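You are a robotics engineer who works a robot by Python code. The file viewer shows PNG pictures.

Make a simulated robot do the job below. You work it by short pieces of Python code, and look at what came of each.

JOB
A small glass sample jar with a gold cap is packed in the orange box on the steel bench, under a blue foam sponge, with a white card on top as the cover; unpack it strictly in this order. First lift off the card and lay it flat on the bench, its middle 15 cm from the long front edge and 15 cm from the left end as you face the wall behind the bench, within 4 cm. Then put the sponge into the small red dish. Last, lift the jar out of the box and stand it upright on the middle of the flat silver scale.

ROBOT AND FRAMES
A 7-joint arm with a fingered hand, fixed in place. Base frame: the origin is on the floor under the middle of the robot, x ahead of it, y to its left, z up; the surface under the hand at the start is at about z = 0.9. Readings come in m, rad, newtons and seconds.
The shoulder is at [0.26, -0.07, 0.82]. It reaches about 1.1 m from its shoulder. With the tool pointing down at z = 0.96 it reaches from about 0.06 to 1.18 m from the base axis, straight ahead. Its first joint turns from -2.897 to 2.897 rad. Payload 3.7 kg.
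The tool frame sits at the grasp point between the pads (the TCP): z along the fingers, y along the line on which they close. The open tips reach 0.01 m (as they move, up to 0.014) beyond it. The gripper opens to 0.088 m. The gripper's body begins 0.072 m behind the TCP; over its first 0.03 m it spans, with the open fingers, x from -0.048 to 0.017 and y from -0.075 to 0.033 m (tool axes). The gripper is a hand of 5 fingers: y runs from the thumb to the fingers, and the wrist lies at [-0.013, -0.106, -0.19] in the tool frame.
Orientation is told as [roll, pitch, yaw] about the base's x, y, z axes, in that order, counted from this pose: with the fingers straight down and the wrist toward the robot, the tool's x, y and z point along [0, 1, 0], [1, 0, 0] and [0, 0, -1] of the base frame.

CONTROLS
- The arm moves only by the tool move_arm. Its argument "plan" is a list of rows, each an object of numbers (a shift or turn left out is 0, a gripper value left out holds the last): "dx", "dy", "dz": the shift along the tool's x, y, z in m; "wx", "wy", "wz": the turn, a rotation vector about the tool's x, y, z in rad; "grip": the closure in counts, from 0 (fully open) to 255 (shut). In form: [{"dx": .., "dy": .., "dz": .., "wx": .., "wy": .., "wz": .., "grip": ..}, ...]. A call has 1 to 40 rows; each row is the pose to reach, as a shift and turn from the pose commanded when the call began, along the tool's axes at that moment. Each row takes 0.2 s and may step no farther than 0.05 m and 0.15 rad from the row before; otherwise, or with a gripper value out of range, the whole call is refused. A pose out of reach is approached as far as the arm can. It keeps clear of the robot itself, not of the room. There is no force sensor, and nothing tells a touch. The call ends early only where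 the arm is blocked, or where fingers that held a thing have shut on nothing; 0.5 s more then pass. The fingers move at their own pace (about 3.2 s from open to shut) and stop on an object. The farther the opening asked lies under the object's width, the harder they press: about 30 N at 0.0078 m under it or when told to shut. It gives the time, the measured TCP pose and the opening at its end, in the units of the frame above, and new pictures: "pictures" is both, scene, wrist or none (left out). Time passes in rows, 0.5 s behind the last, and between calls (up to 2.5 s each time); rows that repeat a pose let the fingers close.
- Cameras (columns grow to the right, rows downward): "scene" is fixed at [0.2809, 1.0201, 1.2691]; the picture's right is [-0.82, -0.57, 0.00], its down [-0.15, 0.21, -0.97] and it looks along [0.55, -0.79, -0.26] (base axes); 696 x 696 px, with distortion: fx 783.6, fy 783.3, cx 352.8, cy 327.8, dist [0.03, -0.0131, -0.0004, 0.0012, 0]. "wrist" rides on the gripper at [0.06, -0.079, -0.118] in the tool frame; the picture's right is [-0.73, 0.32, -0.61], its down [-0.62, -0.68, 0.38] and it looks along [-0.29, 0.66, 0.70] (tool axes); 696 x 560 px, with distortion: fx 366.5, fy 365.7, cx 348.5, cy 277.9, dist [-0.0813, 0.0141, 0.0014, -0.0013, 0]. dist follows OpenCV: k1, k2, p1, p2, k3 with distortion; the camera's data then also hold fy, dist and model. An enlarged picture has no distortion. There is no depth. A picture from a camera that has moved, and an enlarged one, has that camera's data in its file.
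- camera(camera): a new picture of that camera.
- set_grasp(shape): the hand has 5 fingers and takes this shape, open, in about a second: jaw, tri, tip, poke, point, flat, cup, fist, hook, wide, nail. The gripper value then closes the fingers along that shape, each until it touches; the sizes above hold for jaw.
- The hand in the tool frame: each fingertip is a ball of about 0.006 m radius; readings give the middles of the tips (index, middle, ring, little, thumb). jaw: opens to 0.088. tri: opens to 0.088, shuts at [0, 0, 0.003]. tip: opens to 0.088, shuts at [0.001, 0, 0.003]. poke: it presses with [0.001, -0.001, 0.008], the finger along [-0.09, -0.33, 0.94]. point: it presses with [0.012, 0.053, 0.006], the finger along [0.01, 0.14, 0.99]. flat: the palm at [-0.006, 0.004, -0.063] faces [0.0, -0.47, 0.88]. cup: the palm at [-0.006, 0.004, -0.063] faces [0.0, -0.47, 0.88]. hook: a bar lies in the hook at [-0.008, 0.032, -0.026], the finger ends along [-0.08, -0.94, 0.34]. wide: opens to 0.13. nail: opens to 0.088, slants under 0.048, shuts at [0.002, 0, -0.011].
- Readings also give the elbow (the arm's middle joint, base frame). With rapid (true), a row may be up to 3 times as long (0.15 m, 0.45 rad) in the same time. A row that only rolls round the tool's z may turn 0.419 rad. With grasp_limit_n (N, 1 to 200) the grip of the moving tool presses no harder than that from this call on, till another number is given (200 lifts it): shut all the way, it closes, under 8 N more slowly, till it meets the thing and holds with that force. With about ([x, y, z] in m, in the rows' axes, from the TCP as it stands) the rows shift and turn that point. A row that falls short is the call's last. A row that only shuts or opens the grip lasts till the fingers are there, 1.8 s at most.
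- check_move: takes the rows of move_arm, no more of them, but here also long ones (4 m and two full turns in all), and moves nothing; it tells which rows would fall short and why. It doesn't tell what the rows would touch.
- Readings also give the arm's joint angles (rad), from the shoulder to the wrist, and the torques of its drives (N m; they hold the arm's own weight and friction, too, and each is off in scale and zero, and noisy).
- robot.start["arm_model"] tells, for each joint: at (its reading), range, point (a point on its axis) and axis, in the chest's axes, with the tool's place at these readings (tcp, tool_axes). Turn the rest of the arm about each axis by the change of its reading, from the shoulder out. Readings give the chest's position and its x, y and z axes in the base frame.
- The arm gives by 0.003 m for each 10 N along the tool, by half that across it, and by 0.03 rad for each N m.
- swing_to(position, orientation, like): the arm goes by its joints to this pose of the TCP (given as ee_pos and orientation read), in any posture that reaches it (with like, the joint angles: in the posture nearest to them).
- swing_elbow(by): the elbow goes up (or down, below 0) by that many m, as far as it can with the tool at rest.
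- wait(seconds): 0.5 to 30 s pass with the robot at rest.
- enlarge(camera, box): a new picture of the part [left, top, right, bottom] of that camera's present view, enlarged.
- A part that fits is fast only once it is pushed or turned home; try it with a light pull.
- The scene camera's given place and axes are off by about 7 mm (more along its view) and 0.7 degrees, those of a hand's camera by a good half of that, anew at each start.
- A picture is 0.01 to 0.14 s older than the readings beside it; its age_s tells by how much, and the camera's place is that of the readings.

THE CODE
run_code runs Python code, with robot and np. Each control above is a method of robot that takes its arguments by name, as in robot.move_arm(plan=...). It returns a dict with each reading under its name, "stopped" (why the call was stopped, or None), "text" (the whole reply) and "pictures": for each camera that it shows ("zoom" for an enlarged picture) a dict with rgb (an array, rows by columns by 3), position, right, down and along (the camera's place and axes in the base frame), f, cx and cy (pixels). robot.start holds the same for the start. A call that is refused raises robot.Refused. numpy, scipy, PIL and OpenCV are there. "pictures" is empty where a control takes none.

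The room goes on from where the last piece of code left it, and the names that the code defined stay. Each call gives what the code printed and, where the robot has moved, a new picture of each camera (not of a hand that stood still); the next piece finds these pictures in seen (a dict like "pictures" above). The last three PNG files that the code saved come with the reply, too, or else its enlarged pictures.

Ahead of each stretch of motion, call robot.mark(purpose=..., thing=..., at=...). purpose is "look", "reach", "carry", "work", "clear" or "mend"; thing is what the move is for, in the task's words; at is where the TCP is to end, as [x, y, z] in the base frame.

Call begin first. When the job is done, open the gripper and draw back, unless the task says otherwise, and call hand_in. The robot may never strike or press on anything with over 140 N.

Request:
begin()

```text
The code runs in /workdir/runs/start0.
t: 0.0
ee_pos: [0.5765, 0.2876, 1.1381]
orientation: [0.002, 0.001, 0.002]
grip_width: 0.0878
shape: jaw
fingertips: [[0.0052, 0.0489, 0.002], [-0.0093, 0.0501, 0.0033], [-0.0227, 0.0506, -0.0007], [-0.036, 0.0481, -0.0156], [-0.0002, -0.05, 0.0014]]
joint angles: [-0.888, -0.112, 0.12, 1.681, -0.555, 1.244, 1.105]
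joint torques: [0.03, -11.02, -0.13, -11.84, -0.32, -0.25, 0.07]
elbow: [0.2476, -0.0765, 1.2881]
chest position: [0.2613, -0.0001, 0.8196]
chest axes: [[1.0, 0.0, -0.0008], [0.0, 1.0, 0.0], [0.0008, 0.0, 1.0]]
at 0 s; pictures: scene, wrist
```

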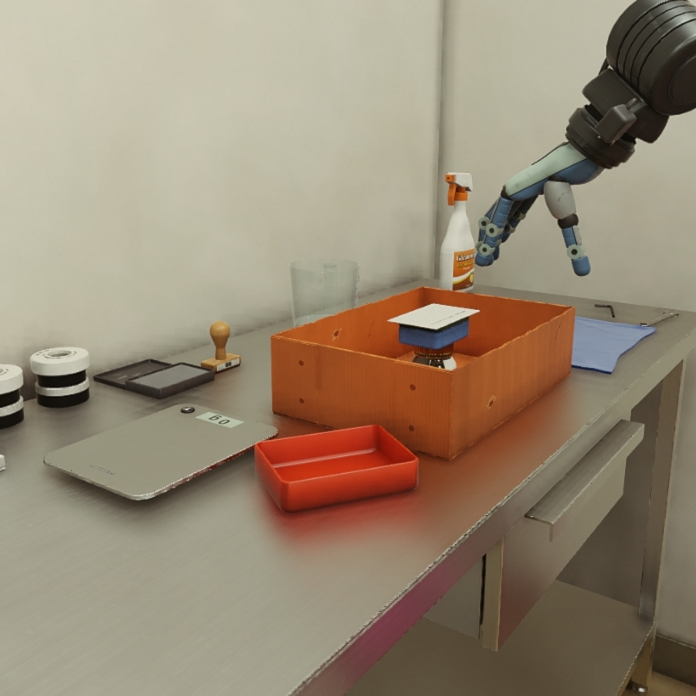

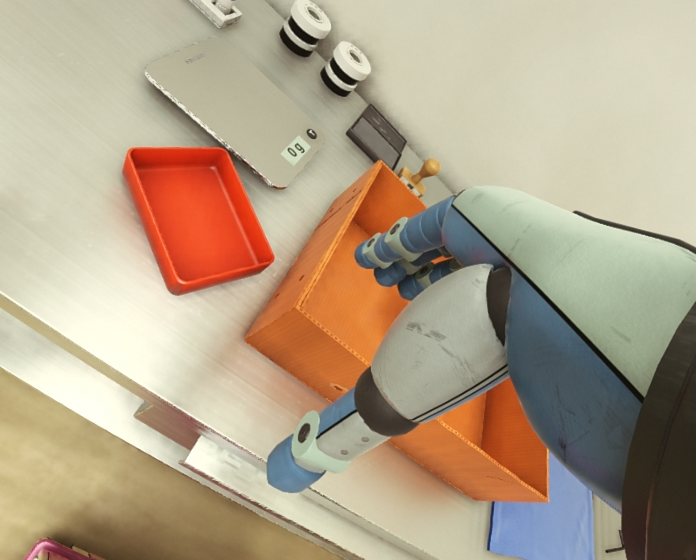

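```python
import json
s=robot.start
for k,v in s.items():
    if k!='pictures': print(k, v)
for k,p in s['pictures'].items():
    print(k,{a:(b if a!='rgb' else b.shape) for a,b in p.items()})
z=robot.enlarge(camera='scene',box=[370,270,500,400])
print(z['text']); print({a:(b if a!='rgb' else b.shape) for a,b in z['pictures']['zoom'].items()})
```

```text
stopped None
text t: 0.0
ee_pos: [0.5765, 0.2876, 1.1381]
orientation: [0.002, 0.001, 0.002]
grip_width: 0.0878
shape: jaw
fingertips: [[0.0052, 0.0489, 0.002], [-0.0093, 0.0501, 0.0033], [-0.0227, 0.0506, -0.0007], [-0.036, 0.0481, -0.0156], [-0.0002, -0.05, 0.0014]]
joint angles: [-0.888, -0.112, 0.12, 1.681, -0.555, 1.244, 1.105]
joint torques: [0.03, -11.02, -0.13, -11.84, -0.32, -0.25, 0.07]
elbow: [0.2476, -0.0765, 1.2881]
chest position: [0.2613, -0.0001, 0.8196]
chest axes: [[1.0, 0.0, -0.0008], [0.0, 1.0, 0.0], [0.0008, 0.0, 1.0]]
t 0.0
ee_pos [0.5765, 0.2876, 1.1381]
orientation [0.002, 0.001, 0.002]
grip_width 0.0878
shape jaw
fingertips [[0.0052, 0.0489, 0.002], [-0.0093, 0.0501, 0.0033], [-0.0227, 0.0506, -0.0007], [-0.036, 0.0481, -0.0156], [-0.0002, -0.05, 0.0014]]
joint angles [-0.888, -0.112, 0.12, 1.681, -0.555, 1.244, 1.105]
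joint torques [0.03, -11.02, -0.13, -11.84, -0.32, -0.25, 0.07]
elbow [0.2476, -0.0765, 1.2881]
chest position [0.2613, -0.0001, 0.8196]
chest axes [[1.0, 0.0, -0.0008], [0.0, 1.0, 0.0], [0.0008, 0.0, 1.0]]
arm_model {'at': [-0.88925, -0.111, 0.12078, 1.6811, -0.55432, 1.24442, 1.10532], 'range': [[-2.86234, 2.86234], [-1.46608, 2.05949], [-2.56563, 2.56563], [0.03491, 2.56563], [-2.86234, 2.86234], [-2.00713, 2.00713], [-3.00197, 3.00197]], 'point': [[-0.0005, -0.07, -0.1595], [-0.0007, -0.07, 0.0005], [-0.0105, -0.0821, 0.1396], [-0.0115, -0.0749, 0.4687], [0.0585, 0.0374, 0.5106], [0.2082, 0.2754, 0.5106], [0.2504, 0.2754, 0.4548]], 'axis': [[0.0008, 0.0, -1.0], [-0.7766, 0.63, -0.0006], [-0.0706, -0.0861, 0.9938], [-0.8463, 0.5324, -0.014], [0.5325, 0.8464, 0.0003], [-0.7132, 0.4489, -0.5383], [0.6024, 0.0001, -0.7982]], 'slides': [False, False, False, False, False, False, False], 'tcp': [0.3143, 0.2881, 0.3209], 'tool_axes': [[-0.0001, 1.0, 0.0001], [1.0, 0.0001, 0.0008], [0.0008, 0.0001, -1.0]]}
scene {'position': array([0.2809, 1.0201, 1.2691]), 'right': array([-0.8203, -0.5719,  0.    ]), 'down': array([-0.1476,  0.2117, -0.9661]), 'along': array([ 0.5525, -0.7926, -0.258 ]), 'f': 783.6, 'cx': 352.8, 'cy': 327.8, 'fy': 783.3, 'dist': array([ 0.03  , -0.0131, -0.0004,  0.0012,  0.    ]), 'model': 'radial', 'age_s': 0.076, 'rgb': (696, 696, 3)}
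wrist {'position': array([0.498 , 0.3478, 1.2567]), 'right': array([ 0.3237, -0.7272,  0.6053]), 'down': array([-0.6817, -0.623 , -0.3837]), 'along': array([ 0.6561, -0.2885, -0.6974]), 'f': 366.5, 'cx': 348.5, 'cy': 277.9, 'fy': 365.7, 'dist': array([-0.0813,  0.0141,  0.0014, -0.0013,  0.    ]), 'model': 'radial', 'age_s': 0.087, 'rgb': (560, 696, 3)}
5.35 times; it has an f, cx and cy of its own
{'position': array([0.2809, 1.0201, 1.2691]), 'right': array([-0.8203, -0.5719,  0.    ]), 'down': array([-0.1476,  0.2117, -0.9661]), 'along': array([ 0.5525, -0.7926, -0.258 ]), 'f': 4195.3, 'cx': -91.7, 'cy': 309.3, 'age_s': 0.076, 'rgb': (696, 696, 3)}
at 0 s; pictures: 002_zoom.png
```

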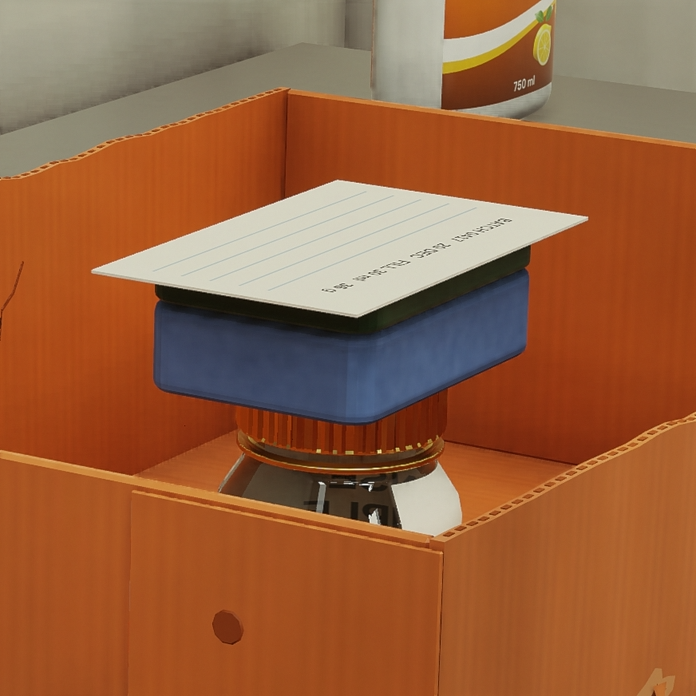

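```python
import cv2
from PIL import Image
from scipy.spatial.transform import Rotation as Rot
def ray(p,u,v):
    if 'dist' in p:
        K=np.array([[p['f'],0,p['cx']],[0,p['fy'],p['cy']],[0,0,1]])
        x,y=cv2.undistortPoints(np.array([[[u,v]]],float),K,np.array(p['dist']))[0,0]
    else:
        x,y=(u-p['cx'])/p['f'],(v-p['cy'])/p['f']
    d=x*np.array(p['right'])+y*np.array(p['down'])+np.array(p['along'])
    return np.array(p['position']),d/np.linalg.norm(d)
def onz(p,u,v,z):
    o,d=ray(p,u,v); return o+d*(z-o[2])/d[2]
def proj(p,X):
    r=np.array(X)-p['position']; x,y=r@p['right']/(r@p['along']),r@p['down']/(r@p['along'])
    if 'dist' in p:
        k1,k2,p1,p2,k3=p['dist']; r2=x*x+y*y; k=1+k1*r2+k2*r2*r2
        x,y=x*k+2*p1*x*y+p2*(r2+2*x*x),y*k+p1*(r2+2*y*y)+2*p2*x*y
        return np.array([p['cx']+p['f']*x,p['cy']+p['fy']*y])
    return np.array([p['cx']+p['f']*x,p['cy']+p['f']*y])
def tri(*obs):
    A=np.zeros((3,3));b=np.zeros(3);R=[]
    for p,u,v in obs:
        o,d=ray(p,u,v);M=np.eye(3)-np.outer(d,d);A+=M;b+=M@o;R.append((o,M))
    X=np.linalg.solve(A,b); return X,[float(np.linalg.norm(M@(X-o))) for o,M in R]
np.set_printoptions(precision=4,suppress=True)
S0=s['pictures']['scene'];W0=s['pictures']['wrist'];Zstack=z['pictures']['zoom']
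def zoom(cam,box,name=None):
    p=robot.enlarge(camera=cam,box=box)['pictures']['zoom']
    if name: Image.fromarray(p['rgb']).save(name+'.png')
    return p
Za=zoom('scene',[240,240,600,600],'a')
Zb=zoom('wrist',[100,100,400,400],'b')
Zc=zoom('wrist',[0,0,560,560],'c')
```

```text
at 0 s; pictures: a.png, b.png, c.png
```

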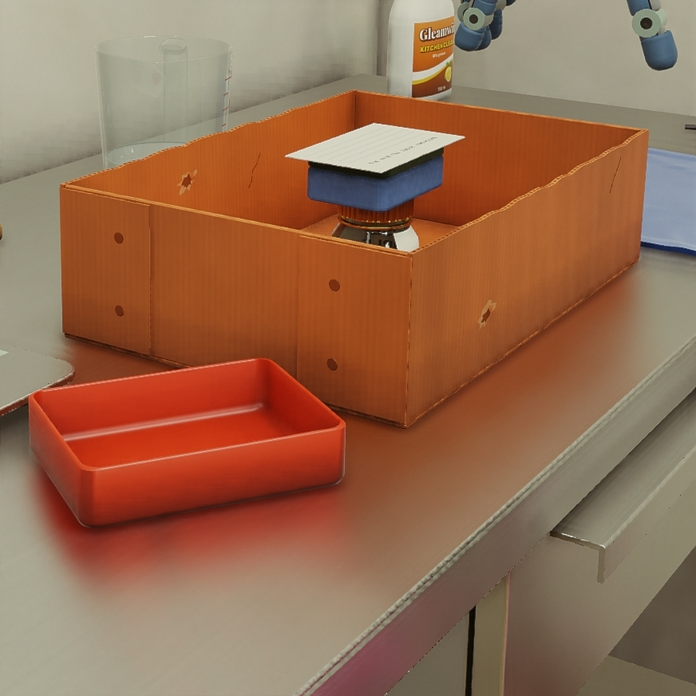

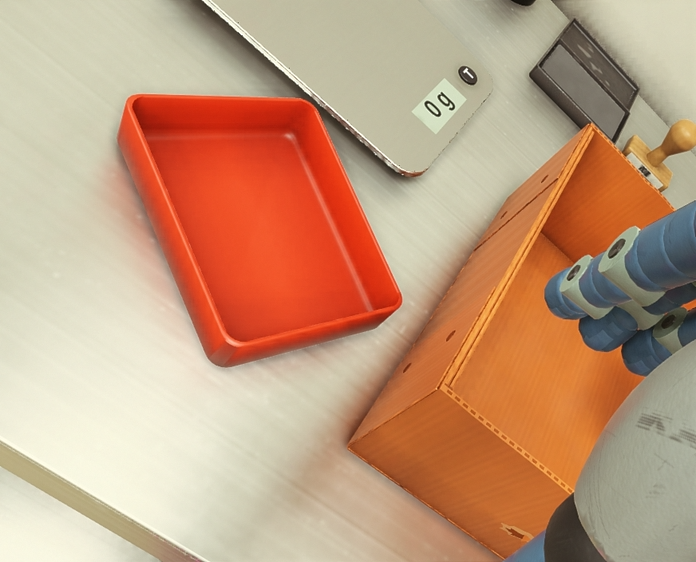

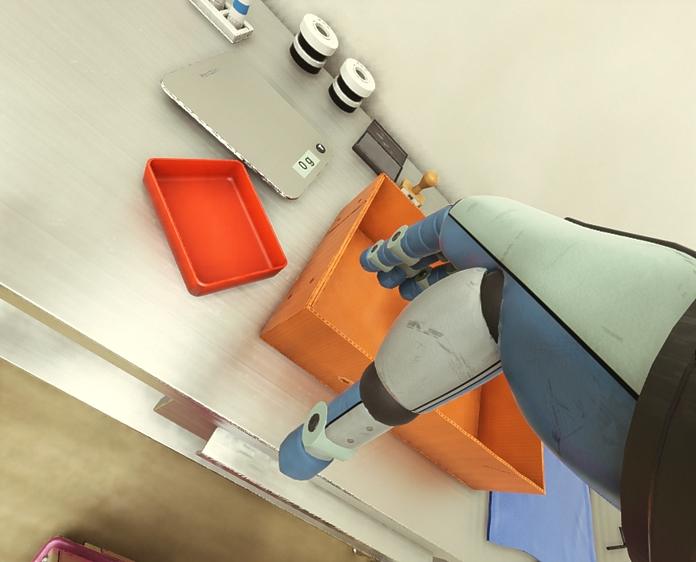

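```python
for n,a,b in [('box FL top',(Za,412,254),(Zb,443,388)),('box FL bot',(Za,407,427),(Zb,348,447)),('box BL top',(Za,61,185),(Zb,591,123)),('box FR top',(Za,648,130),(Zc,545,493)),
 ('dish1',(Za,344,424),(Zb,229,345)),('dish2',(Za,263,359),(Zb,401,303)),('dish3',(Za,30,394),(Zb,310,99)),('dish4',(Za,85,470),(Zb,130,97)),
 ('T button',(S0,188,409),(Zb,468,75))]:
    print(n,*tri(a,b))
print('front edge')
for u,v in [(289,695),(450,548),(560,450),(690,331)]: print(onz(S0,u,v,0.9))
for u,v in [(0,442),(205,561)]: print(onz(Zb,u,v,0.9))
for u,v in [(0,695),(0,500),(0,420)]: print('scene limit',onz(S0,u,v,0.9))
for u,v in [(0,0),(0,280),(0,140),(190,0)]: print('wrist limit',onz(W0,u,v,0.9))
R0=np.array([[0,1,0],[1,0,0],[0,0,-1.]]).T
def Rof(o): return Rot.from_euler('xyz',o).as_matrix()@R0
for t in s['fingertips']:
    X=np.array(s['ee_pos'])+Rof(s['orientation'])@t; print(X,proj(S0,X),proj(W0,X))
for zz in [0.98,0.99,1.0,1.01]:
    C=[onz(Zstack,u,v,zz) for u,v in [(91,271),(357,315),(588,217),(337,180)]]
    print(zz,np.array(C),[np.linalg.norm(C[i]-C[i-1]) for i in range(4)],np.mean(C,0))
Zd=zoom('scene',[460,190,610,300],'a')
Ze=zoom('scene',[30,350,290,540],'b')
```

```text
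box FL top [0.6703 0.2718 0.9977] [0.004019429087237105, 0.004019429087237345]
box FL bot [0.6689 0.2736 0.8897] [0.0038858034107634234, 0.003885803410763442]
box BL top [0.9328 0.2752 1.0011] [0.0058576084251849535, 0.005857608425185442]
box FR top [ 0.6831 -0.1641  0.9821] [0.0017997758289841573, 0.0017997758289843575]
dish1 [0.6605 0.3615 0.9263] [0.002808874324028545, 0.0028088743240282073]
dish2 [0.7523 0.3021 0.9239] [0.003740866346450292, 0.0037408663464504467]
dish3 [0.8297 0.4264 0.9281] [0.005671423484281093, 0.005671423484280881]
dish4 [0.7412 0.4837 0.9276] [0.004552104629062375, 0.004552104629062282]
T button [0.9976 0.3664 0.9131] [0.0051413730187603365, 0.005141373018760543]
front edge
[0.5676 0.6828 0.9   ]
[0.5669 0.459  0.9   ]
[0.5642 0.1971 0.9   ]
[ 0.5644 -0.4397  0.9   ]
[0.5771 0.4063 0.9   ]
[0.5784 0.3049 0.9   ]
scene limit [0.7248 0.7911 0.9   ]
scene limit [0.9791 0.6347 0.9   ]
scene limit [1.1786 0.5117 0.9   ]
wrist limit [0.8131 0.7034 0.9   ]
wrist limit [0.5858 0.4694 0.9   ]
wrist limit [0.683  0.5672 0.9   ]
wrist limit [1.067  0.6434 0.9   ]
[0.6254 0.2929 1.1361] [483.439  253.0945] [364.7339 265.2571]
[0.6266 0.2784 1.1347] [488.4698 252.3414] [383.7978 282.4447]
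[0.6271 0.265  1.1387] [493.7554 246.8003] [407.07  294.768]
[0.6247 0.2517 1.1536] [502.0244 231.36  ] [445.0801 303.9711]
[0.5265 0.2873 1.1367] [580.8289 261.2644] [290.3602 469.9328]
0.98 [[ 0.882   0.0694  0.98  ]
 [ 0.7988  0.0686  0.98  ]
 [ 0.7973 -0.0666  0.98  ]
 [ 0.8804 -0.0662  0.98  ]] [np.float64(0.13560141368203923), np.float64(0.08320330624070395), np.float64(0.13520447023354468), np.float64(0.08309566926980896)] [0.8396 0.0013 0.98  ]
0.99 [[ 0.8612  0.1023  0.99  ]
 [ 0.7809  0.1015  0.99  ]
 [ 0.7794 -0.029   0.99  ]
 [ 0.8596 -0.0286  0.99  ]] [np.float64(0.13091094624232819), np.float64(0.08032529495600288), np.float64(0.13052773311028149), np.float64(0.0802213811594731)] [0.8203 0.0365 0.99  ]
1.0 [[0.8404 0.1352 1.    ]
 [0.763  0.1344 1.    ]
 [0.7615 0.0086 1.    ]
 [0.8389 0.0089 1.    ]] [np.float64(0.1262204788026175), np.float64(0.07744728367130203), np.float64(0.12585099598701785), np.float64(0.07734709304913723)] [0.801  0.0718 1.    ]
1.01 [[0.8197 0.168  1.01  ]
 [0.7451 0.1673 1.01  ]
 [0.7437 0.0462 1.01  ]
 [0.8181 0.0465 1.01  ]] [np.float64(0.12153001136290681), np.float64(0.07456927238660119), np.float64(0.12117425886375455), np.float64(0.07447280493880146)] [0.7816 0.107  1.01  ]
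at 0 s; pictures: a.png, b.png
```

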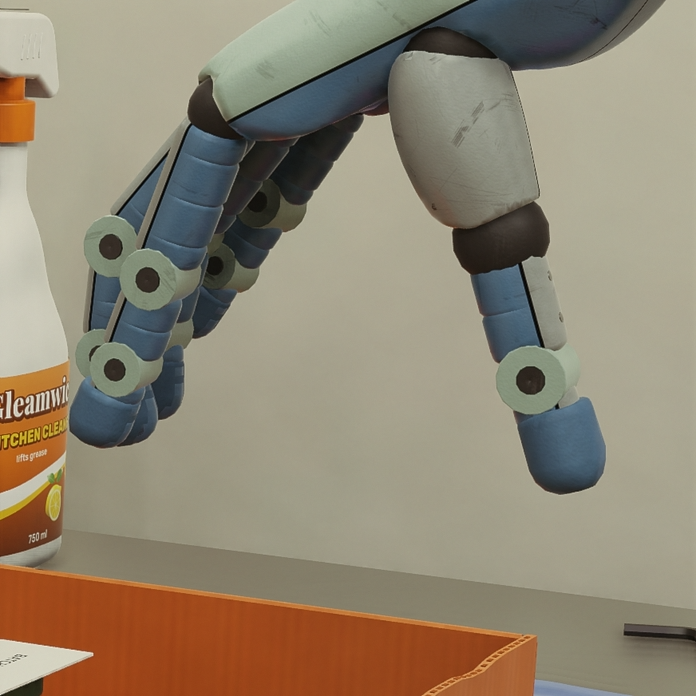

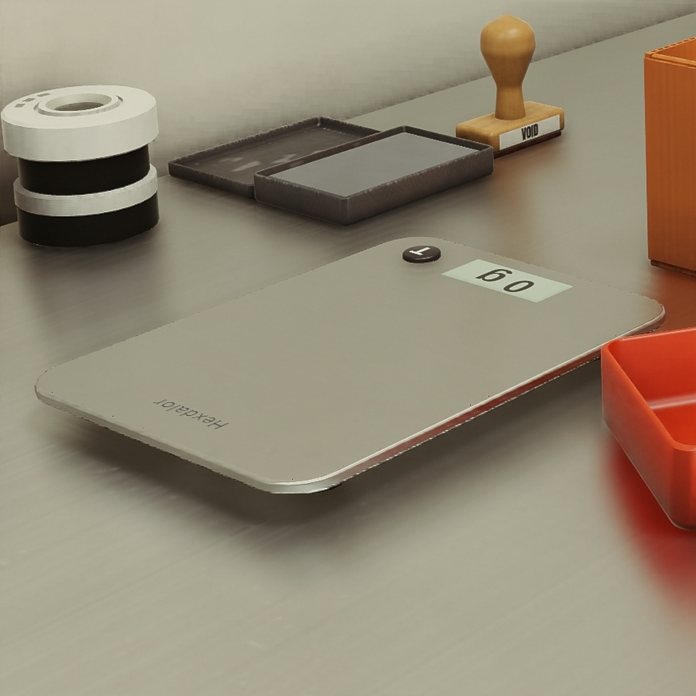

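```python
import time
from PIL import ImageDraw
def zat(cam,u,v,h=58):
    W,H=(696,696) if cam=='scene' else (696,560)
    l=int(np.clip(u-h,0,W-2*h));t=int(np.clip(v-h,0,H-2*h))
    return zoom(cam,[l,t,l+2*h,t+2*h])
def mosaic(cam,base,pts,name,T=232,h=58):
    n=len(pts);cols=4;rows=(n+cols-1)//cols
    im=Image.new('RGB',(T*cols,T*rows));info=[]
    for i,(nm,u,v) in enumerate(pts):
        p=zat(cam,u,v,h);o,d=ray(base,u,v);c=proj(p,o+d)
        l,t=int(c[0]-T/2),int(c[1]-T/2)
        im.paste(Image.fromarray(p['rgb']).crop((l,t,l+T,t+T)),((i%cols)*T,(i//cols)*T))
        ImageDraw.Draw(im).text(((i%cols)*T+3,(i//cols)*T+3),nm,fill=(0,255,255))
        q={k:p[k] for k in p if k!='rgb'};q['cx']=p['cx']-l+(i%cols)*T;q['cy']=p['cy']-t+(i//cols)*T
        info.append(q)
    im.save(name+'.png');return lambda u,v:(info[int(v//T)*cols+int(u//T)],u,v)
t0=time.time()
MS=mosaic('scene',S0,[('T',188,409),('disp',220,419),('rivFt',413,387),('rivFb',412,428),('rivBt',301,363),('rivBb',301,401),('FLtop',453,371),('FLbot',450,460),('BLtop',272,336),('FRtop',575,307),('knob',220,331),('tape',59,354),('handle',526,516),('cloth',611,372),('key',611,306),('hole',491,402)],'a')
MW=mosaic('wrist',W0,[('T',312,134),('disp',296,151),('rivFt',287,281),('rivFb',268,296),('rivBt',343,198),('rivBb',323,220),('FLtop',297,308),('FLbot',246,340),('BLtop',380,161),('FRtop',548,501),('knob',431,167),('tape',352,58),('handle',181,463),('cloth',488,549),('key',620,549),('hole',338,388)],'b')
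print(time.time()-t0)
```

```text
28.83204436302185
at 0 s; pictures: a.png, b.png
```

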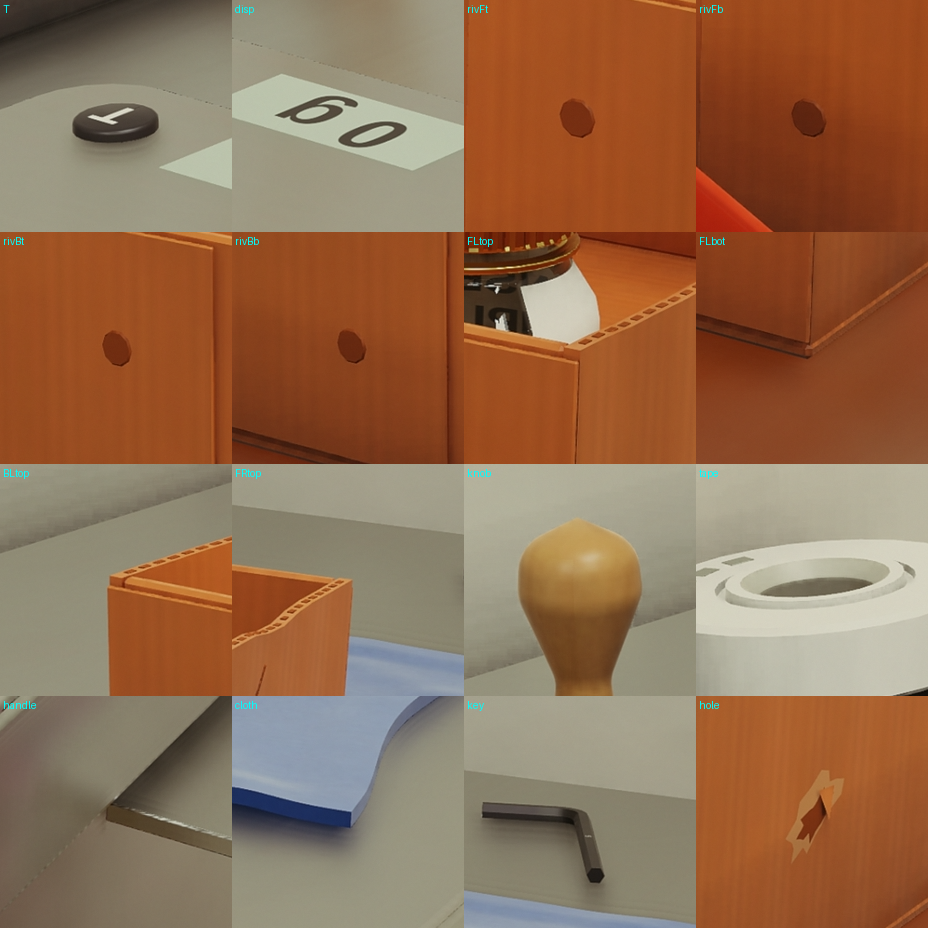

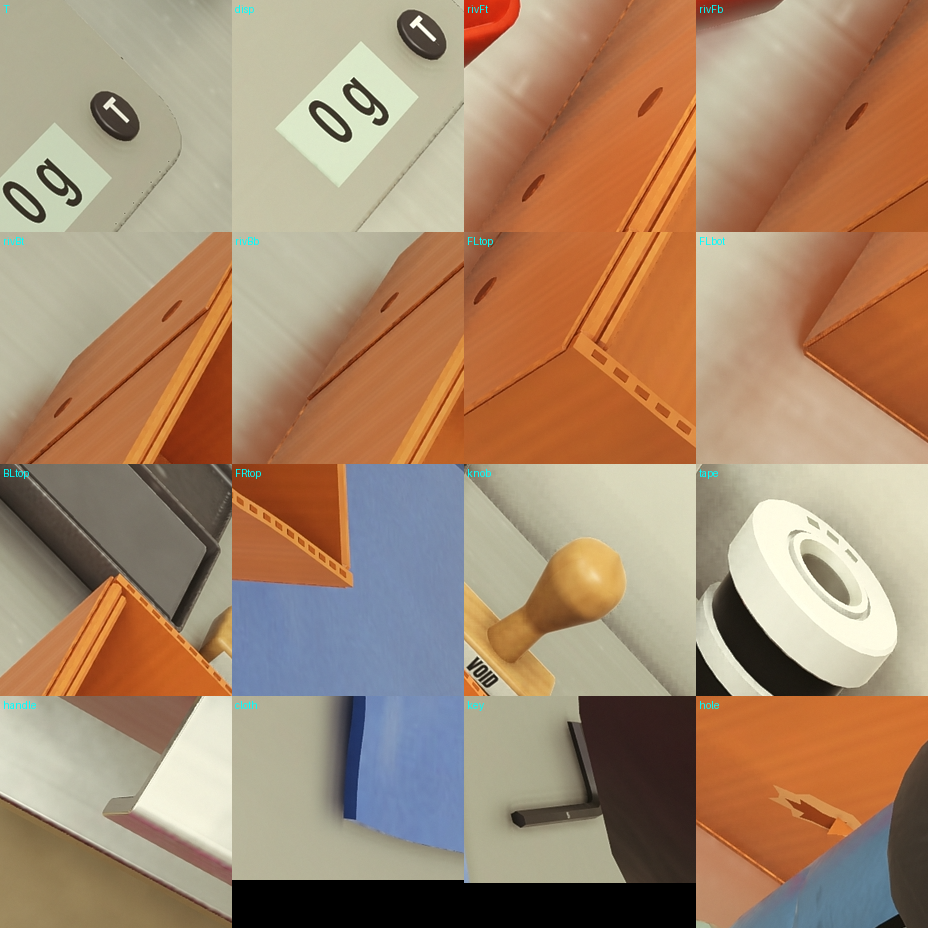

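```python
from scipy.optimize import least_squares
OBS=[] # (name, view, p,u,v)
def add(name,view,o,sig=1.0): OBS.append((name,view,{k:o[0][k] for k in o[0] if k!='rgb'},o[1],o[2],sig))
for n,a,b in [('T',(115,117),(117,113)),('d0',(372,134),(331,121)),('dc1',(282,74),(418,96)),('dc2',(413,170),(276,128)),('dc3',(160,167),(55,123)),('rivFt',(577,118),(650,102)),('rivFb',(808,118),(856,116)),('rivBt',(117,348),(172,311)),('rivBb',(352,346),(389,302)),
 ('FLtop',(579,350),(572,346)),('FLbot',(809,355),(805,351)),('BLtop',(109,575),(119,574)),('FRtop',(352,581),(352,586)),('tape',(814,578),(832,574)),('cloth',(350,812),(356,819)),('key',(596,875),(517,819)),('hole',(792,863),(768,799))]:
    add(n,'S',MS(*a));add(n,'W0',MW(*b))
def axes(p):
    M=np.array([p['right'],p['down'],p['along']]).T;U,_,V=np.linalg.svd(M);return U@V
def corr(p,c):
    q=dict(p);M=axes(p);q['position']=np.array(p['position'])+M@c[:3];M2=M@Rot.from_rotvec(c[3:]).as_matrix()
    q['right'],q['down'],q['along']=M2.T;return q
CAL={'S':np.zeros(6),'W':np.zeros(6)}
LEVEL=[['FLtop','BLtop','FRtop'],['rivFt','rivBt'],['rivFb','rivBb'],['d0','dc1','dc2','dc3']]
VERT=[('rivFt','rivFb'),('rivBt','rivBb'),('FLtop','FLbot')]
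KNOWN={}
def BA(verbose=True):
    names=sorted({o[0] for o in OBS});views=sorted({o[1] for o in OBS if o[1]!='S'})
    X0=[]
    for n in names:
        X0.append(KNOWN[n][0] if n in KNOWN else tri(*[(o[2],o[3],o[4]) for o in OBS if o[0]==n])[0])
    pre=[]
    for n,v,p,u,w,sg in OBS:
        M=axes(p);d=M.T@ray(p,u,w)[1];pre.append((names.index(n),v,np.array(p['position']),M,d,sg))
    nv=len(views)
    def f(x,show=False):
        cs,cw=x[:6],x[6:12];cv_=x[12:12+6*nv].reshape(-1,6);X=x[12+6*nv:].reshape(-1,3)
        r=[cs/np.array([.005,.005,.008,.008,.008,.008]),cw/np.array([.003,.003,.004,.005,.005,.005]),(cv_/np.array([.0005]*3+[.0015]*3)).ravel()]
        C={'S':cs};C.update({v:cw+cv_[i] for i,v in enumerate(views)});RR={k:Rot.from_rotvec(c[3:]).as_matrix() for k,c in C.items()}
        for i,v,o,M,d,sg in pre:
            e=RR[v].T@(M.T@(X[i]-o)-C[v][:3]);L=np.linalg.norm(e);e=(e/L-d)*L
            r.append(e/(0.0005*sg))
            if show and np.linalg.norm(e)>0.001: print('resid',names[i],v,np.linalg.norm(e))
        for g in LEVEL:
            zz=np.array([X[names.index(n)][2] for n in g if n in names]);r.append((zz-zz.mean())/0.0005)
        for a,b in VERT: r.append((X[names.index(a)]-X[names.index(b)])[:2]/0.001)
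        for n,(P,sg) in KNOWN.items(): r.append((X[names.index(n)]-P)/sg)
        return np.concatenate(r)
    sol=least_squares(f,np.concatenate([np.zeros(12+6*nv),np.ravel(X0)]),loss='soft_l1',f_scale=2,x_scale=0.01)
    x=sol.x;f(x,True);CAL['S']=x[:6];CAL['W']=x[6:12]
    for i,v in enumerate(views): CAL[v]=x[6:12]+x[12+6*i:18+6*i]
    sd=np.sqrt(np.diag(np.linalg.inv(sol.jac.T@sol.jac)))
    P=dict(zip(names,x[12+6*nv:].reshape(-1,3)))
    if verbose:
        print('cost',sol.cost,CAL)
        for n,e in zip(names,sd[12+6*nv:].reshape(-1,3)): print(n,P[n],e)
    return P
P=BA()
cS=lambda p:corr(p,CAL['S']);cW=lambda p,v='W':corr(p,CAL[v])
for t in s['fingertips']:
    X=np.array(s['ee_pos'])+Rof(s['orientation'])@t; print(X,proj(Zd,X),proj(cS(Zd),X))
```

```text
cost 2.039601790568801 {'S': array([-0.0019, -0.003 , -0.0001,  0.0074,  0.0014, -0.0038]), 'W': array([-0.0007,  0.001 ,  0.0005, -0.0009, -0.002 , -0.0019]), 'W0': array([-0.0007,  0.001 ,  0.0005, -0.001 , -0.0022, -0.0021])}
BLtop [0.9282 0.2775 1.0081] [0.0063 0.0041 0.0044]
FLbot [0.6649 0.2768 0.9008] [0.004  0.0039 0.0052]
FLtop [0.6646 0.2771 1.0081] [0.004  0.0038 0.0043]
FRtop [ 0.6644 -0.1132  1.008 ] [0.0048 0.0086 0.0044]
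T [0.9923 0.3675 0.9202] [0.0069 0.004  0.0051]
cloth [ 0.6148 -0.153   0.9049] [0.0047 0.0092 0.0056]
d0 [0.9274 0.3695 0.9183] [0.0062 0.0039 0.0051]
dc1 [0.967  0.3555 0.9184] [0.0067 0.004  0.0051]
dc2 [0.907  0.3791 0.9184] [0.006  0.0038 0.0051]
dc3 [0.967  0.3791 0.9183] [0.0066 0.0039 0.0051]
hole [0.6635 0.1828 0.9336] [0.0041 0.0047 0.005 ]
key [ 0.7246 -0.5219  0.9042] [0.0076 0.0204 0.0069]
rivBb [0.8776 0.279  0.9297] [0.0058 0.0041 0.005 ]
rivBt [0.8776 0.2788 0.9801] [0.0058 0.0041 0.0045]
rivFb [0.7147 0.2787 0.9297] [0.0043 0.0039 0.0049]
rivFt [0.7146 0.2786 0.9801] [0.0043 0.0039 0.0045]
tape [1.2002 0.4034 0.9669] [0.0092 0.0044 0.0049]
[0.6254 0.2929 1.1361] [109.3878 385.2236] [113.3794 428.773 ]
[0.6266 0.2784 1.1347] [132.7591 381.7472] [136.6015 425.1796]
[0.6271 0.265  1.1387] [157.2765 355.9823] [161.0528 399.3891]
[0.6247 0.2517 1.1536] [195.5568 284.1833] [199.4025 327.787 ]
[0.5265 0.2873 1.1367] [560.8789 423.9404] [564.7628 470.122 ]
at 0 s; pictures: none, as the robot has not moved
```

```python
tp=[np.array(s['ee_pos'])+Rof(s['orientation'])@t for t in s['fingertips']]
KNOWN['idx0']=(tp[0],0.0015);add('idx0','S',(Zd,105,419))
KNOWN['th0']=(tp[4],0.0015);add('th0','S',(Zd,563,463))
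P=BA(False);print(CAL,P['FLbot'],P['FLtop'],P['BLtop'],P['FRtop'],P['d0'])
zt=P['FLbot'][2]
for zz in [1.0,1.005,1.01,1.015]:
    C=[onz(cS(Zstack),u,v,zz) for u,v in [(91,270),(357,315),(588,217),(337,180)]]
    print(zz,np.array(C),[round(np.linalg.norm(C[i]-C[i-1]),4) for i in range(4)],np.mean(C,0))
print('front edge')
for u,v in [(289,695),(450,548),(560,450),(690,331)]: print(onz(cS(S0),u,v,zt))
for u,v in [(0,442),(205,561)]: print(onz(cW(Zb),u,v,zt))
for n,a,b in [('dish1',(Za,344,424),(Zb,229,345)),('dish2',(Za,263,359),(Zb,401,303)),('dish3',(Za,30,394),(Zb,310,99)),('dish4',(Za,85,470),(Zb,130,97))]:
    print(n,*tri((cS(a[0]),)+a[1:],(cW(b[0]),)+b[1:]))
print('right end',onz(cS(S0),690,312,zt),onz(cS(S0),480,285,zt))
Zf=zoom('scene',[245,380,425,560],'a')
Zg=zoom('wrist',[135,15,335,215],'b')
Zh=zoom('scene',[396,296,696,696],'c')
```

```text
{'S': array([-0.0012, -0.0017,  0.0011,  0.0071,  0.0021, -0.0038]), 'W': array([-0.0016,  0.0023,  0.0011, -0.0016, -0.0025, -0.0015]), 'W0': array([-0.0016,  0.0023,  0.0011, -0.0017, -0.0027, -0.0016])} [0.6637 0.2765 0.8995] [0.6634 0.2768 1.0067] [0.9266 0.277  1.0067] [ 0.663  -0.1131  1.0066] [0.9259 0.369  0.917 ]
1.0 [[ 0.8613  0.1005  1.    ]
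 [ 0.7806  0.1009  1.    ]
 [ 0.7809 -0.0334  1.    ]
 [ 0.8613 -0.0333  1.    ]] [np.float64(0.1338), np.float64(0.0808), np.float64(0.1343), np.float64(0.0804)] [0.821  0.0337 1.    ]
1.005 [[ 0.8506  0.1175  1.005 ]
 [ 0.7714  0.1178  1.005 ]
 [ 0.7717 -0.0139  1.005 ]
 [ 0.8506 -0.0138  1.005 ]] [np.float64(0.1313), np.float64(0.0793), np.float64(0.1318), np.float64(0.0789)] [0.8111 0.0519 1.005 ]
1.01 [[0.84   0.1345 1.01  ]
 [0.7622 0.1348 1.01  ]
 [0.7625 0.0055 1.01  ]
 [0.8399 0.0056 1.01  ]] [np.float64(0.1288), np.float64(0.0778), np.float64(0.1293), np.float64(0.0774)] [0.8011 0.0701 1.01  ]
1.015 [[0.8293 0.1514 1.015 ]
 [0.753  0.1518 1.015 ]
 [0.7532 0.025  1.015 ]
 [0.8292 0.0251 1.015 ]] [np.float64(0.1263), np.float64(0.0763), np.float64(0.1268), np.float64(0.0759)] [0.7912 0.0883 1.015 ]
front edge
[0.5731 0.6745 0.8995]
[0.5736 0.4449 0.8995]
[0.5724 0.1732 0.8995]
[ 0.576  -0.5009  0.8995]
[0.5741 0.4055 0.8995]
[0.5755 0.3047 0.8995]
dish1 [0.6563 0.3616 0.9342] [0.0005834397947496436, 0.0005834397947497385]
dish2 [0.746  0.304  0.9322] [0.0004094455139112079, 0.00040944551391103274]
dish3 [0.8245 0.4257 0.9336] [0.0010323471782387526, 0.0010323471782385286]
dish4 [0.7373 0.4818 0.9328] [0.00043652132651597907, 0.00043652132651605203]
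right end [ 0.6114 -0.6631  0.8995] [ 1.0837 -0.6673  0.8995]
at 0 s; pictures: a.png, b.png, c.png
```

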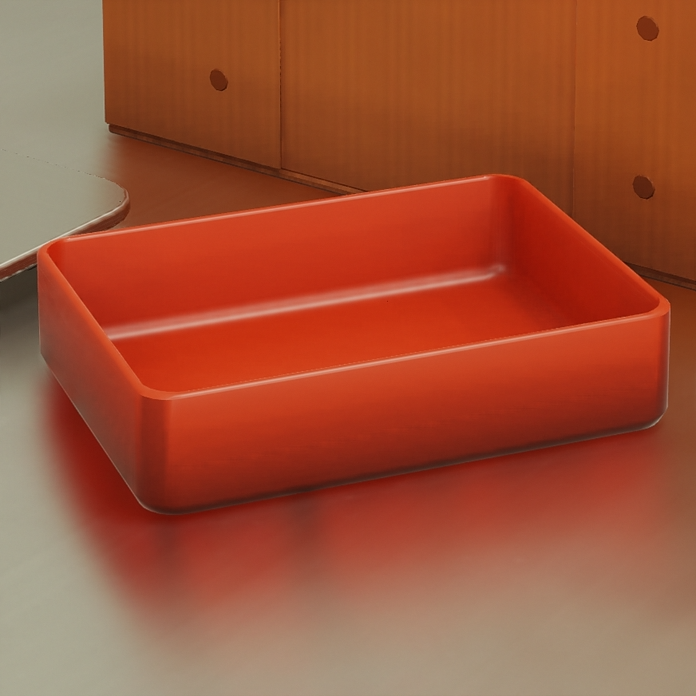

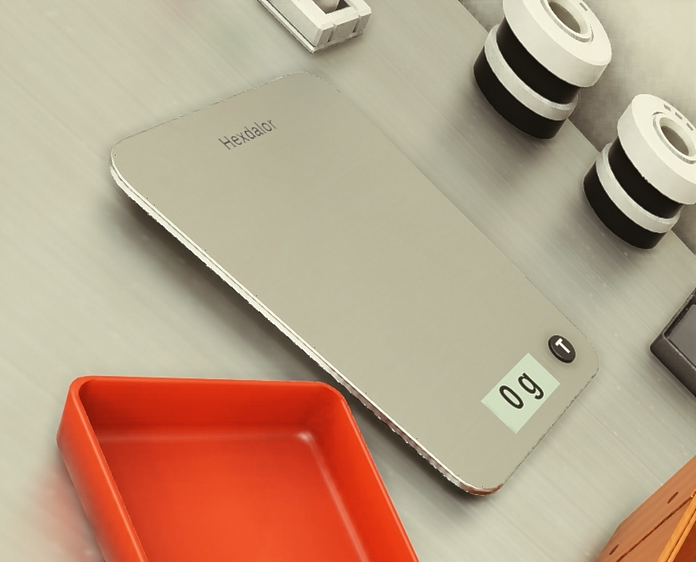

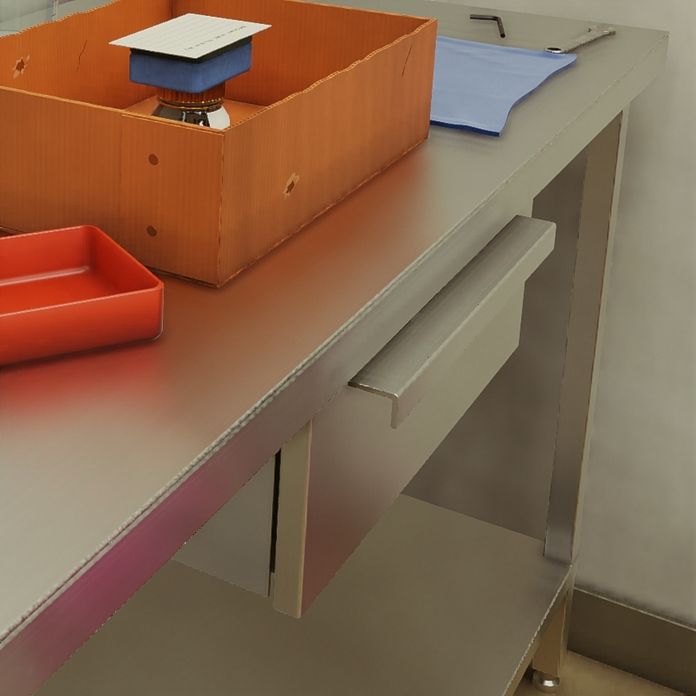

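```python
from scipy.spatial.transform import Slerp
from scipy.interpolate import PchipInterpolator
cmd={'p':np.array(s['ee_pos']),'R':Rof([0,0,0])}
def rows_for(way,v=0.04,w=0.12,grip=None,ease=True,vend=None):
    # way: list of (pos, rpy); smooth path through them
    Ps=[cmd['p']]+[np.array(a[0],float) for a in way]
    e0=Rot.from_matrix(cmd['R']@R0.T).as_euler('xyz');Es=[e0]+[np.array(a[1],float) for a in way]
    d=[max(np.linalg.norm(Ps[i+1]-Ps[i])/v,np.linalg.norm(Es[i+1]-Es[i])/w,1e-3) for i in range(len(way))]
    T=np.concatenate([[0],np.cumsum(d)]);F=PchipInterpolator(T,np.hstack([Ps,Es]))
    tt=np.linspace(0,T[-1],600);Q=F(tt);D=np.diff(Q,axis=0)
    L=np.concatenate([[0],np.cumsum(np.maximum(np.linalg.norm(D[:,:3],axis=1)/v,np.linalg.norm(D[:,3:],axis=1)/w)+1e-9)])
    n=1
    while True:
        k=np.arange(n);sp=np.minimum(1,np.minimum((k+1)*0.35,(n-k)*0.25)) if ease else np.ones(n)
        if sp.sum()>=L[-1]: break
        n+=1
    Q=F(np.interp(np.cumsum(sp)/sp.sum()*L[-1],L,tt));rows=[]
    for i,q in enumerate(Q):
        dd=cmd['R'].T@(q[:3]-cmd['p']);ww=Rot.from_matrix(cmd['R'].T@Rof(q[3:])).as_rotvec()
        r=dict(zip(['dx','dy','dz','wx','wy','wz'],map(float,[*dd,*ww])))
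        if grip is not None:
            g=grip(i,n,q) if callable(grip) else grip
            if g is not None: r['grip']=g
        rows.append(r)
    return rows,Q
def go(way,pictures=None,limit=None,**k):
    global last
    rows,Q=rows_for(way,**k);a={}
    if pictures:a['pictures']=pictures
    if limit:a['grasp_limit_n']=limit
    last=robot.move_arm(plan=rows,**a)
    cmd['p']=Q[-1,:3];cmd['R']=Rof(Q[-1,3:])
    print(len(rows),'rows; stopped:',last['stopped']);print(last['text']);return last
def chk(way):
    rows=[]
    for p,e in way:
        dd=cmd['R'].T@(np.array(p)-cmd['p']);ww=Rot.from_matrix(cmd['R'].T@Rof(e)).as_rotvec()
        rows.append(dict(zip(['dx','dy','dz','wx','wy','wz'],map(float,[*dd,*ww]))))
    r=robot.check_move(plan=rows);print(r['text']);return r
base=[((0.795,0.084,1.06),(0,0,0)),((0.795,0.084,1.016),(0,0,0)),((0.795,0.084,1.07),(0,0,0))]
for yaw in [0,0.4,0.7,1.0]:
  for y in [0.69,0.75]:
    print(yaw,y);chk(base+[((0.724,y,1.05),(0,0,yaw)),((0.724,y,0.91),(0,0,yaw))])
zs=P['d0'][2]
def line_int(a,b,c,d):
    t=np.linalg.solve(np.array([b-a,c-d]).T[:2],(c-a)[:2]);return a+t[0]*(b-a)
for u,v in [(130,133),(280,76),(340,89),(590,345),(590,385),(505,482),(455,470),(122,180)]: print(onz(cW(Zg),u,v,zs))
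for u,v in [(50,368),(380,241),(450,243),(650,297),(650,323),(340,473),(255,478),(50,402)]: print(onz(cS(Ze),u,v,zs))
```

```text
0 0.69
would fall short: row 4, 5 (row 4: the arm is stretched; short by 0.063 m and 0.0 rad; another posture of the arm reaches the last pose)
fingertips at the last pose, as now bent (base frame): [[0.772, 0.696, 0.91], [0.773, 0.682, 0.909], [0.773, 0.668, 0.912], [0.771, 0.655, 0.928], [0.673, 0.691, 0.911]]
0 0.75
would fall short: row 4, 5 (row 4: the arm is stretched; short by 0.128 m and 0.0 rad; no clear posture reaches the last pose from here)
fingertips at the last pose, as now bent (base frame): [[0.772, 0.756, 0.91], [0.773, 0.742, 0.909], [0.773, 0.728, 0.912], [0.771, 0.715, 0.928], [0.673, 0.751, 0.911]]
0.4 0.69
would fall short: row 4 (row 4: the arm is stretched; short by 0.029 m and 0.017 rad; another posture of the arm reaches the last pose)
fingertips at the last pose, as now bent (base frame): [[0.766, 0.714, 0.91], [0.772, 0.702, 0.909], [0.778, 0.689, 0.912], [0.781, 0.676, 0.928], [0.677, 0.671, 0.911]]
0.4 0.75
would fall short: row 4, 5 (row 4: the arm is stretched; short by 0.097 m and 0.07 rad; no clear posture reaches the last pose from here; it does with the tool turned by [0.489, -0.192, 0.0] rad about the base axes)
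fingertips at the last pose, as now bent (base frame): [[0.766, 0.774, 0.91], [0.772, 0.762, 0.909], [0.778, 0.749, 0.912], [0.781, 0.736, 0.928], [0.677, 0.731, 0.911]]
0.7 0.69
would fall short: row 4 (row 4: the arm is stretched; short by 0.013 m and 0.017 rad; another posture of the arm reaches the last pose)
fingertips at the last pose, as now bent (base frame): [[0.757, 0.726, 0.91], [0.767, 0.716, 0.909], [0.776, 0.705, 0.912], [0.783, 0.694, 0.928], [0.684, 0.658, 0.911]]
0.7 0.75
would fall short: row 4, 5 (row 4: the arm is stretched; short by 0.081 m and 0.087 rad; another posture of the arm reaches the last pose)
fingertips at the last pose, as now bent (base frame): [[0.757, 0.786, 0.91], [0.767, 0.776, 0.909], [0.776, 0.765, 0.912], [0.783, 0.754, 0.928], [0.684, 0.718, 0.911]]
1.0 0.69
would fall short: row 4 (row 4: the arm is stretched; short by 0.011 m and 0.017 rad; another posture of the arm reaches the last pose)
fingertips at the last pose, as now bent (base frame): [[0.745, 0.734, 0.91], [0.757, 0.728, 0.909], [0.769, 0.72, 0.912], [0.779, 0.711, 0.928], [0.696, 0.648, 0.911]]
1.0 0.75
would fall short: row 4, 5 (row 4: the arm is stretched; short by 0.076 m and 0.105 rad; another posture of the arm reaches the last pose)
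fingertips at the last pose, as now bent (base frame): [[0.745, 0.794, 0.91], [0.757, 0.788, 0.909], [0.769, 0.78, 0.912], [0.779, 0.771, 0.928], [0.696, 0.708, 0.911]]
[0.8767 0.5641 0.917 ]
[0.9903 0.5635 0.917 ]
[1.0218 0.5459 0.917 ]
[1.0157 0.3565 0.917 ]
[0.9855 0.3414 0.917 ]
[0.8713 0.3429 0.917 ]
[0.8532 0.3647 0.917 ]
[0.8503 0.5474 0.917 ]
[1.0184 0.5483 0.917 ]
[1.0215 0.3648 0.917 ]
[0.992  0.3472 0.917 ]
[0.868  0.3448 0.917 ]
[0.8482 0.3681 0.917 ]
[0.8475 0.5445 0.917 ]
[0.8698 0.5653 0.917 ]
[0.9892 0.5685 0.917 ]
at 0 s; pictures: scene, wrist
```

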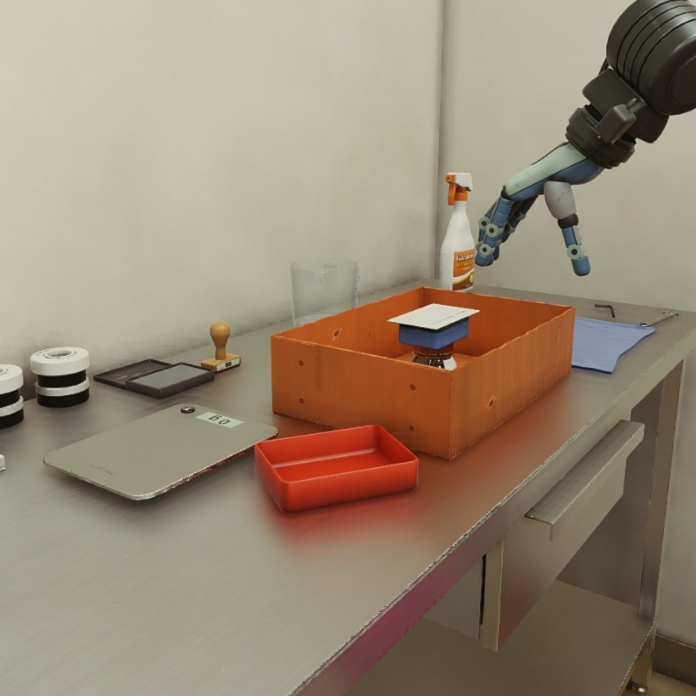

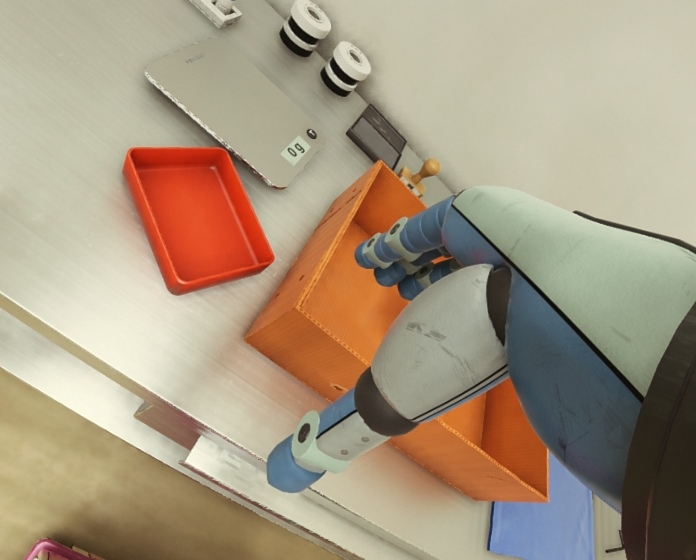

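```python
def onx(p,u,v,x):
    o,d=ray(p,u,v); return o+d*(x-o[0])/d[0]
a=MW(134,797)
print('handle outer top corner',tri((cS(Zh),397,396),(cW(a[0]),136,810)))
for x in [0.575,0.585,0.595]:
    print(x,[onx(cS(Zh),u,v,x) for u,v in [(300,617),(520,350),(350,383),(518,215),(669,31)]])
print('corner',onz(cS(Zh),669,31,zt))
for u,v in [(0,695),(140,695),(289,695)]: print(onz(cS(S0),u,v,zt))
for yaw in [0.8,1.0]:
  for y in [0.70,0.72]:
    print(yaw,y);chk(base+[((0.724,0.5,1.05),(0,0,yaw)),((0.724,y,0.91),(0,0,yaw))])
```

```text
handle outer top corner (array([0.548 , 0.2508, 0.8464]), [2.24620882190464e-05, 2.246208821901261e-05])
0.575 [array([0.575 , 0.3207, 0.7164]), array([ 0.575 , -0.1437,  0.7085]), array([0.575 , 0.2622, 0.8521]), array([ 0.575 , -0.0941,  0.8531]), array([ 0.575 , -0.6693,  0.8999])]
0.585 [array([0.585 , 0.2968, 0.6974]), array([ 0.585 , -0.1835,  0.6893]), array([0.585 , 0.2363, 0.8378]), array([ 0.585 , -0.1322,  0.8388]), array([ 0.585 , -0.7271,  0.8873])]
0.595 [array([0.595 , 0.2729, 0.6785]), array([ 0.595 , -0.2234,  0.67  ]), array([0.595 , 0.2103, 0.8235]), array([ 0.595 , -0.1703,  0.8245]), array([ 0.595 , -0.7849,  0.8746])]
corner [ 0.5753 -0.6713  0.8995]
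[0.7316 0.7845 0.8995]
[0.6549 0.7315 0.8995]
[0.5731 0.6745 0.8995]
0.8 0.7
every row is in reach
fingertips at the last pose, as now bent (base frame): [[0.753, 0.739, 0.91], [0.764, 0.73, 0.909], [0.774, 0.72, 0.912], [0.782, 0.71, 0.928], [0.688, 0.665, 0.911]]
0.8 0.72
every row is in reach
fingertips at the last pose, as now bent (base frame): [[0.753, 0.759, 0.91], [0.764, 0.75, 0.909], [0.774, 0.74, 0.912], [0.782, 0.73, 0.928], [0.688, 0.685, 0.911]]
1.0 0.7
every row is in reach
fingertips at the last pose, as now bent (base frame): [[0.745, 0.744, 0.91], [0.757, 0.738, 0.909], [0.769, 0.73, 0.912], [0.779, 0.721, 0.928], [0.696, 0.658, 0.911]]
1.0 0.72
every row is in reach
fingertips at the last pose, as now bent (base frame): [[0.745, 0.764, 0.91], [0.757, 0.758, 0.909], [0.769, 0.75, 0.912], [0.779, 0.741, 0.928], [0.696, 0.678, 0.911]]
at 0 s; pictures: scene, wrist
```

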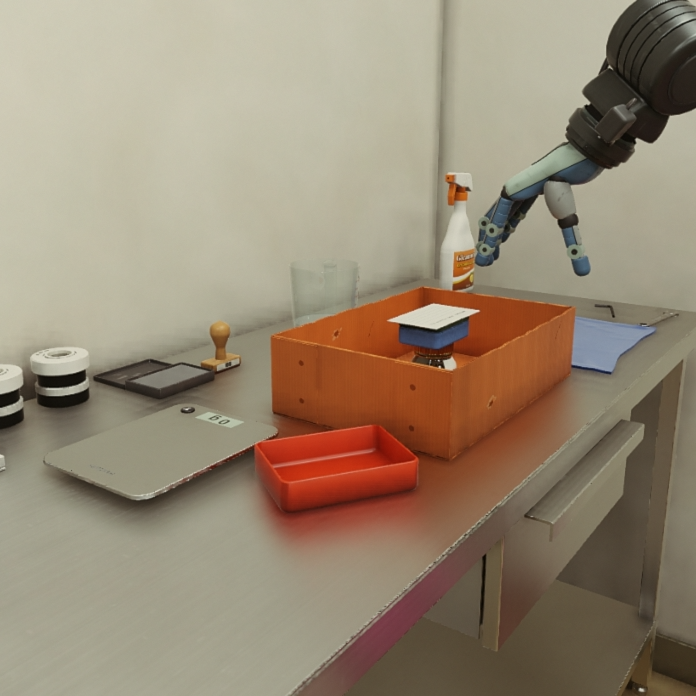

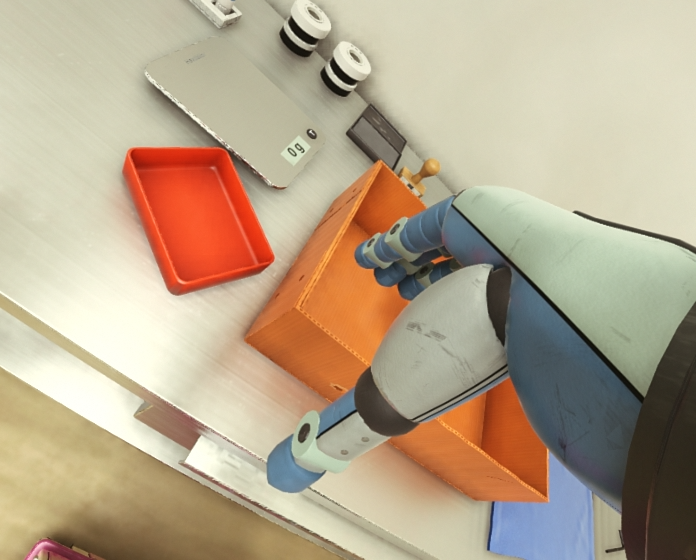

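```python
robot.mark(purpose='reach',thing='white card',at=[0.795,0.084,1.016])
r=go([((0.77,0.11,1.10),(0,0,0)),((0.795,0.084,1.05),(0,0,0))])
```

```text
11 rows; stopped: None
t: 3.2
ee_pos: [0.7941, 0.0842, 1.0502]
orientation: [0.002, 0.002, 0.002]
grip_width: 0.0878
shape: jaw
fingertips: [[0.0052, 0.0489, 0.002], [-0.0093, 0.0501, 0.0033], [-0.0227, 0.0506, -0.0007], [-0.036, 0.0481, -0.0156], [-0.0002, -0.05, 0.0014]]
joint angles: [-0.595, -0.01, -0.272, 1.791, -0.284, 0.761, 0.468]
joint torques: [-0.05, -14.34, -0.03, -12.5, -0.09, -0.45, 0.02]
elbow: [0.2987, -0.0564, 1.2891]
joints allow a turn about the tool's z of: [2.269, -2.618]
chest position: [0.2614, -0.0002, 0.8196]
chest axes: [[1.0, 0.0, -0.001], [0.0, 1.0, 0.0001], [0.001, -0.0001, 1.0]]
at 3 s; pictures: scene, wrist
```

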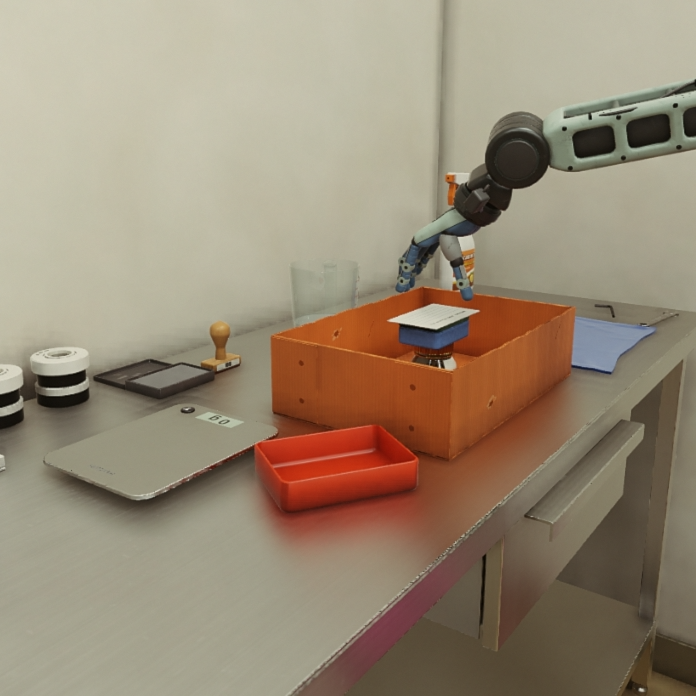

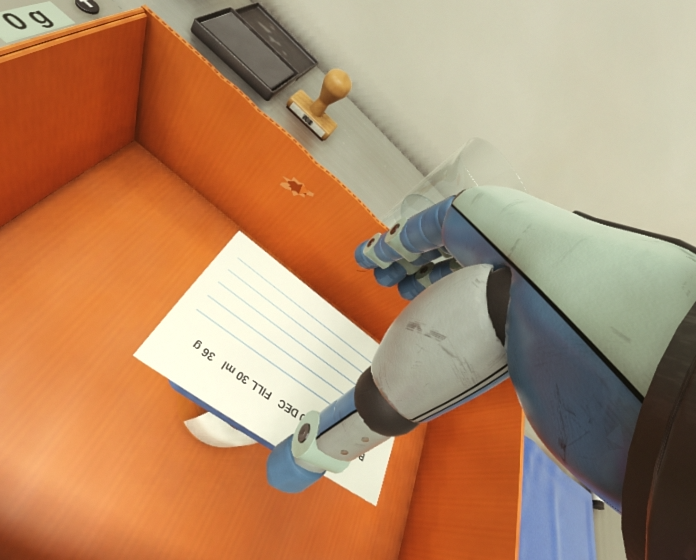

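```python
W1=seen['wrist'];r1=r
M1=mosaic('wrist',W1,[('cBL',239,231),('cFL',133,355),('cFR',377,505),('BLtop',144,6),('d0',13,23),('dc',58,10),('knob',338,83),('hole',295,186)],'a')
Zi=zoom('scene',[375,240,505,370],'b')
```

```text
at 3 s; pictures: a.png, b.png
```

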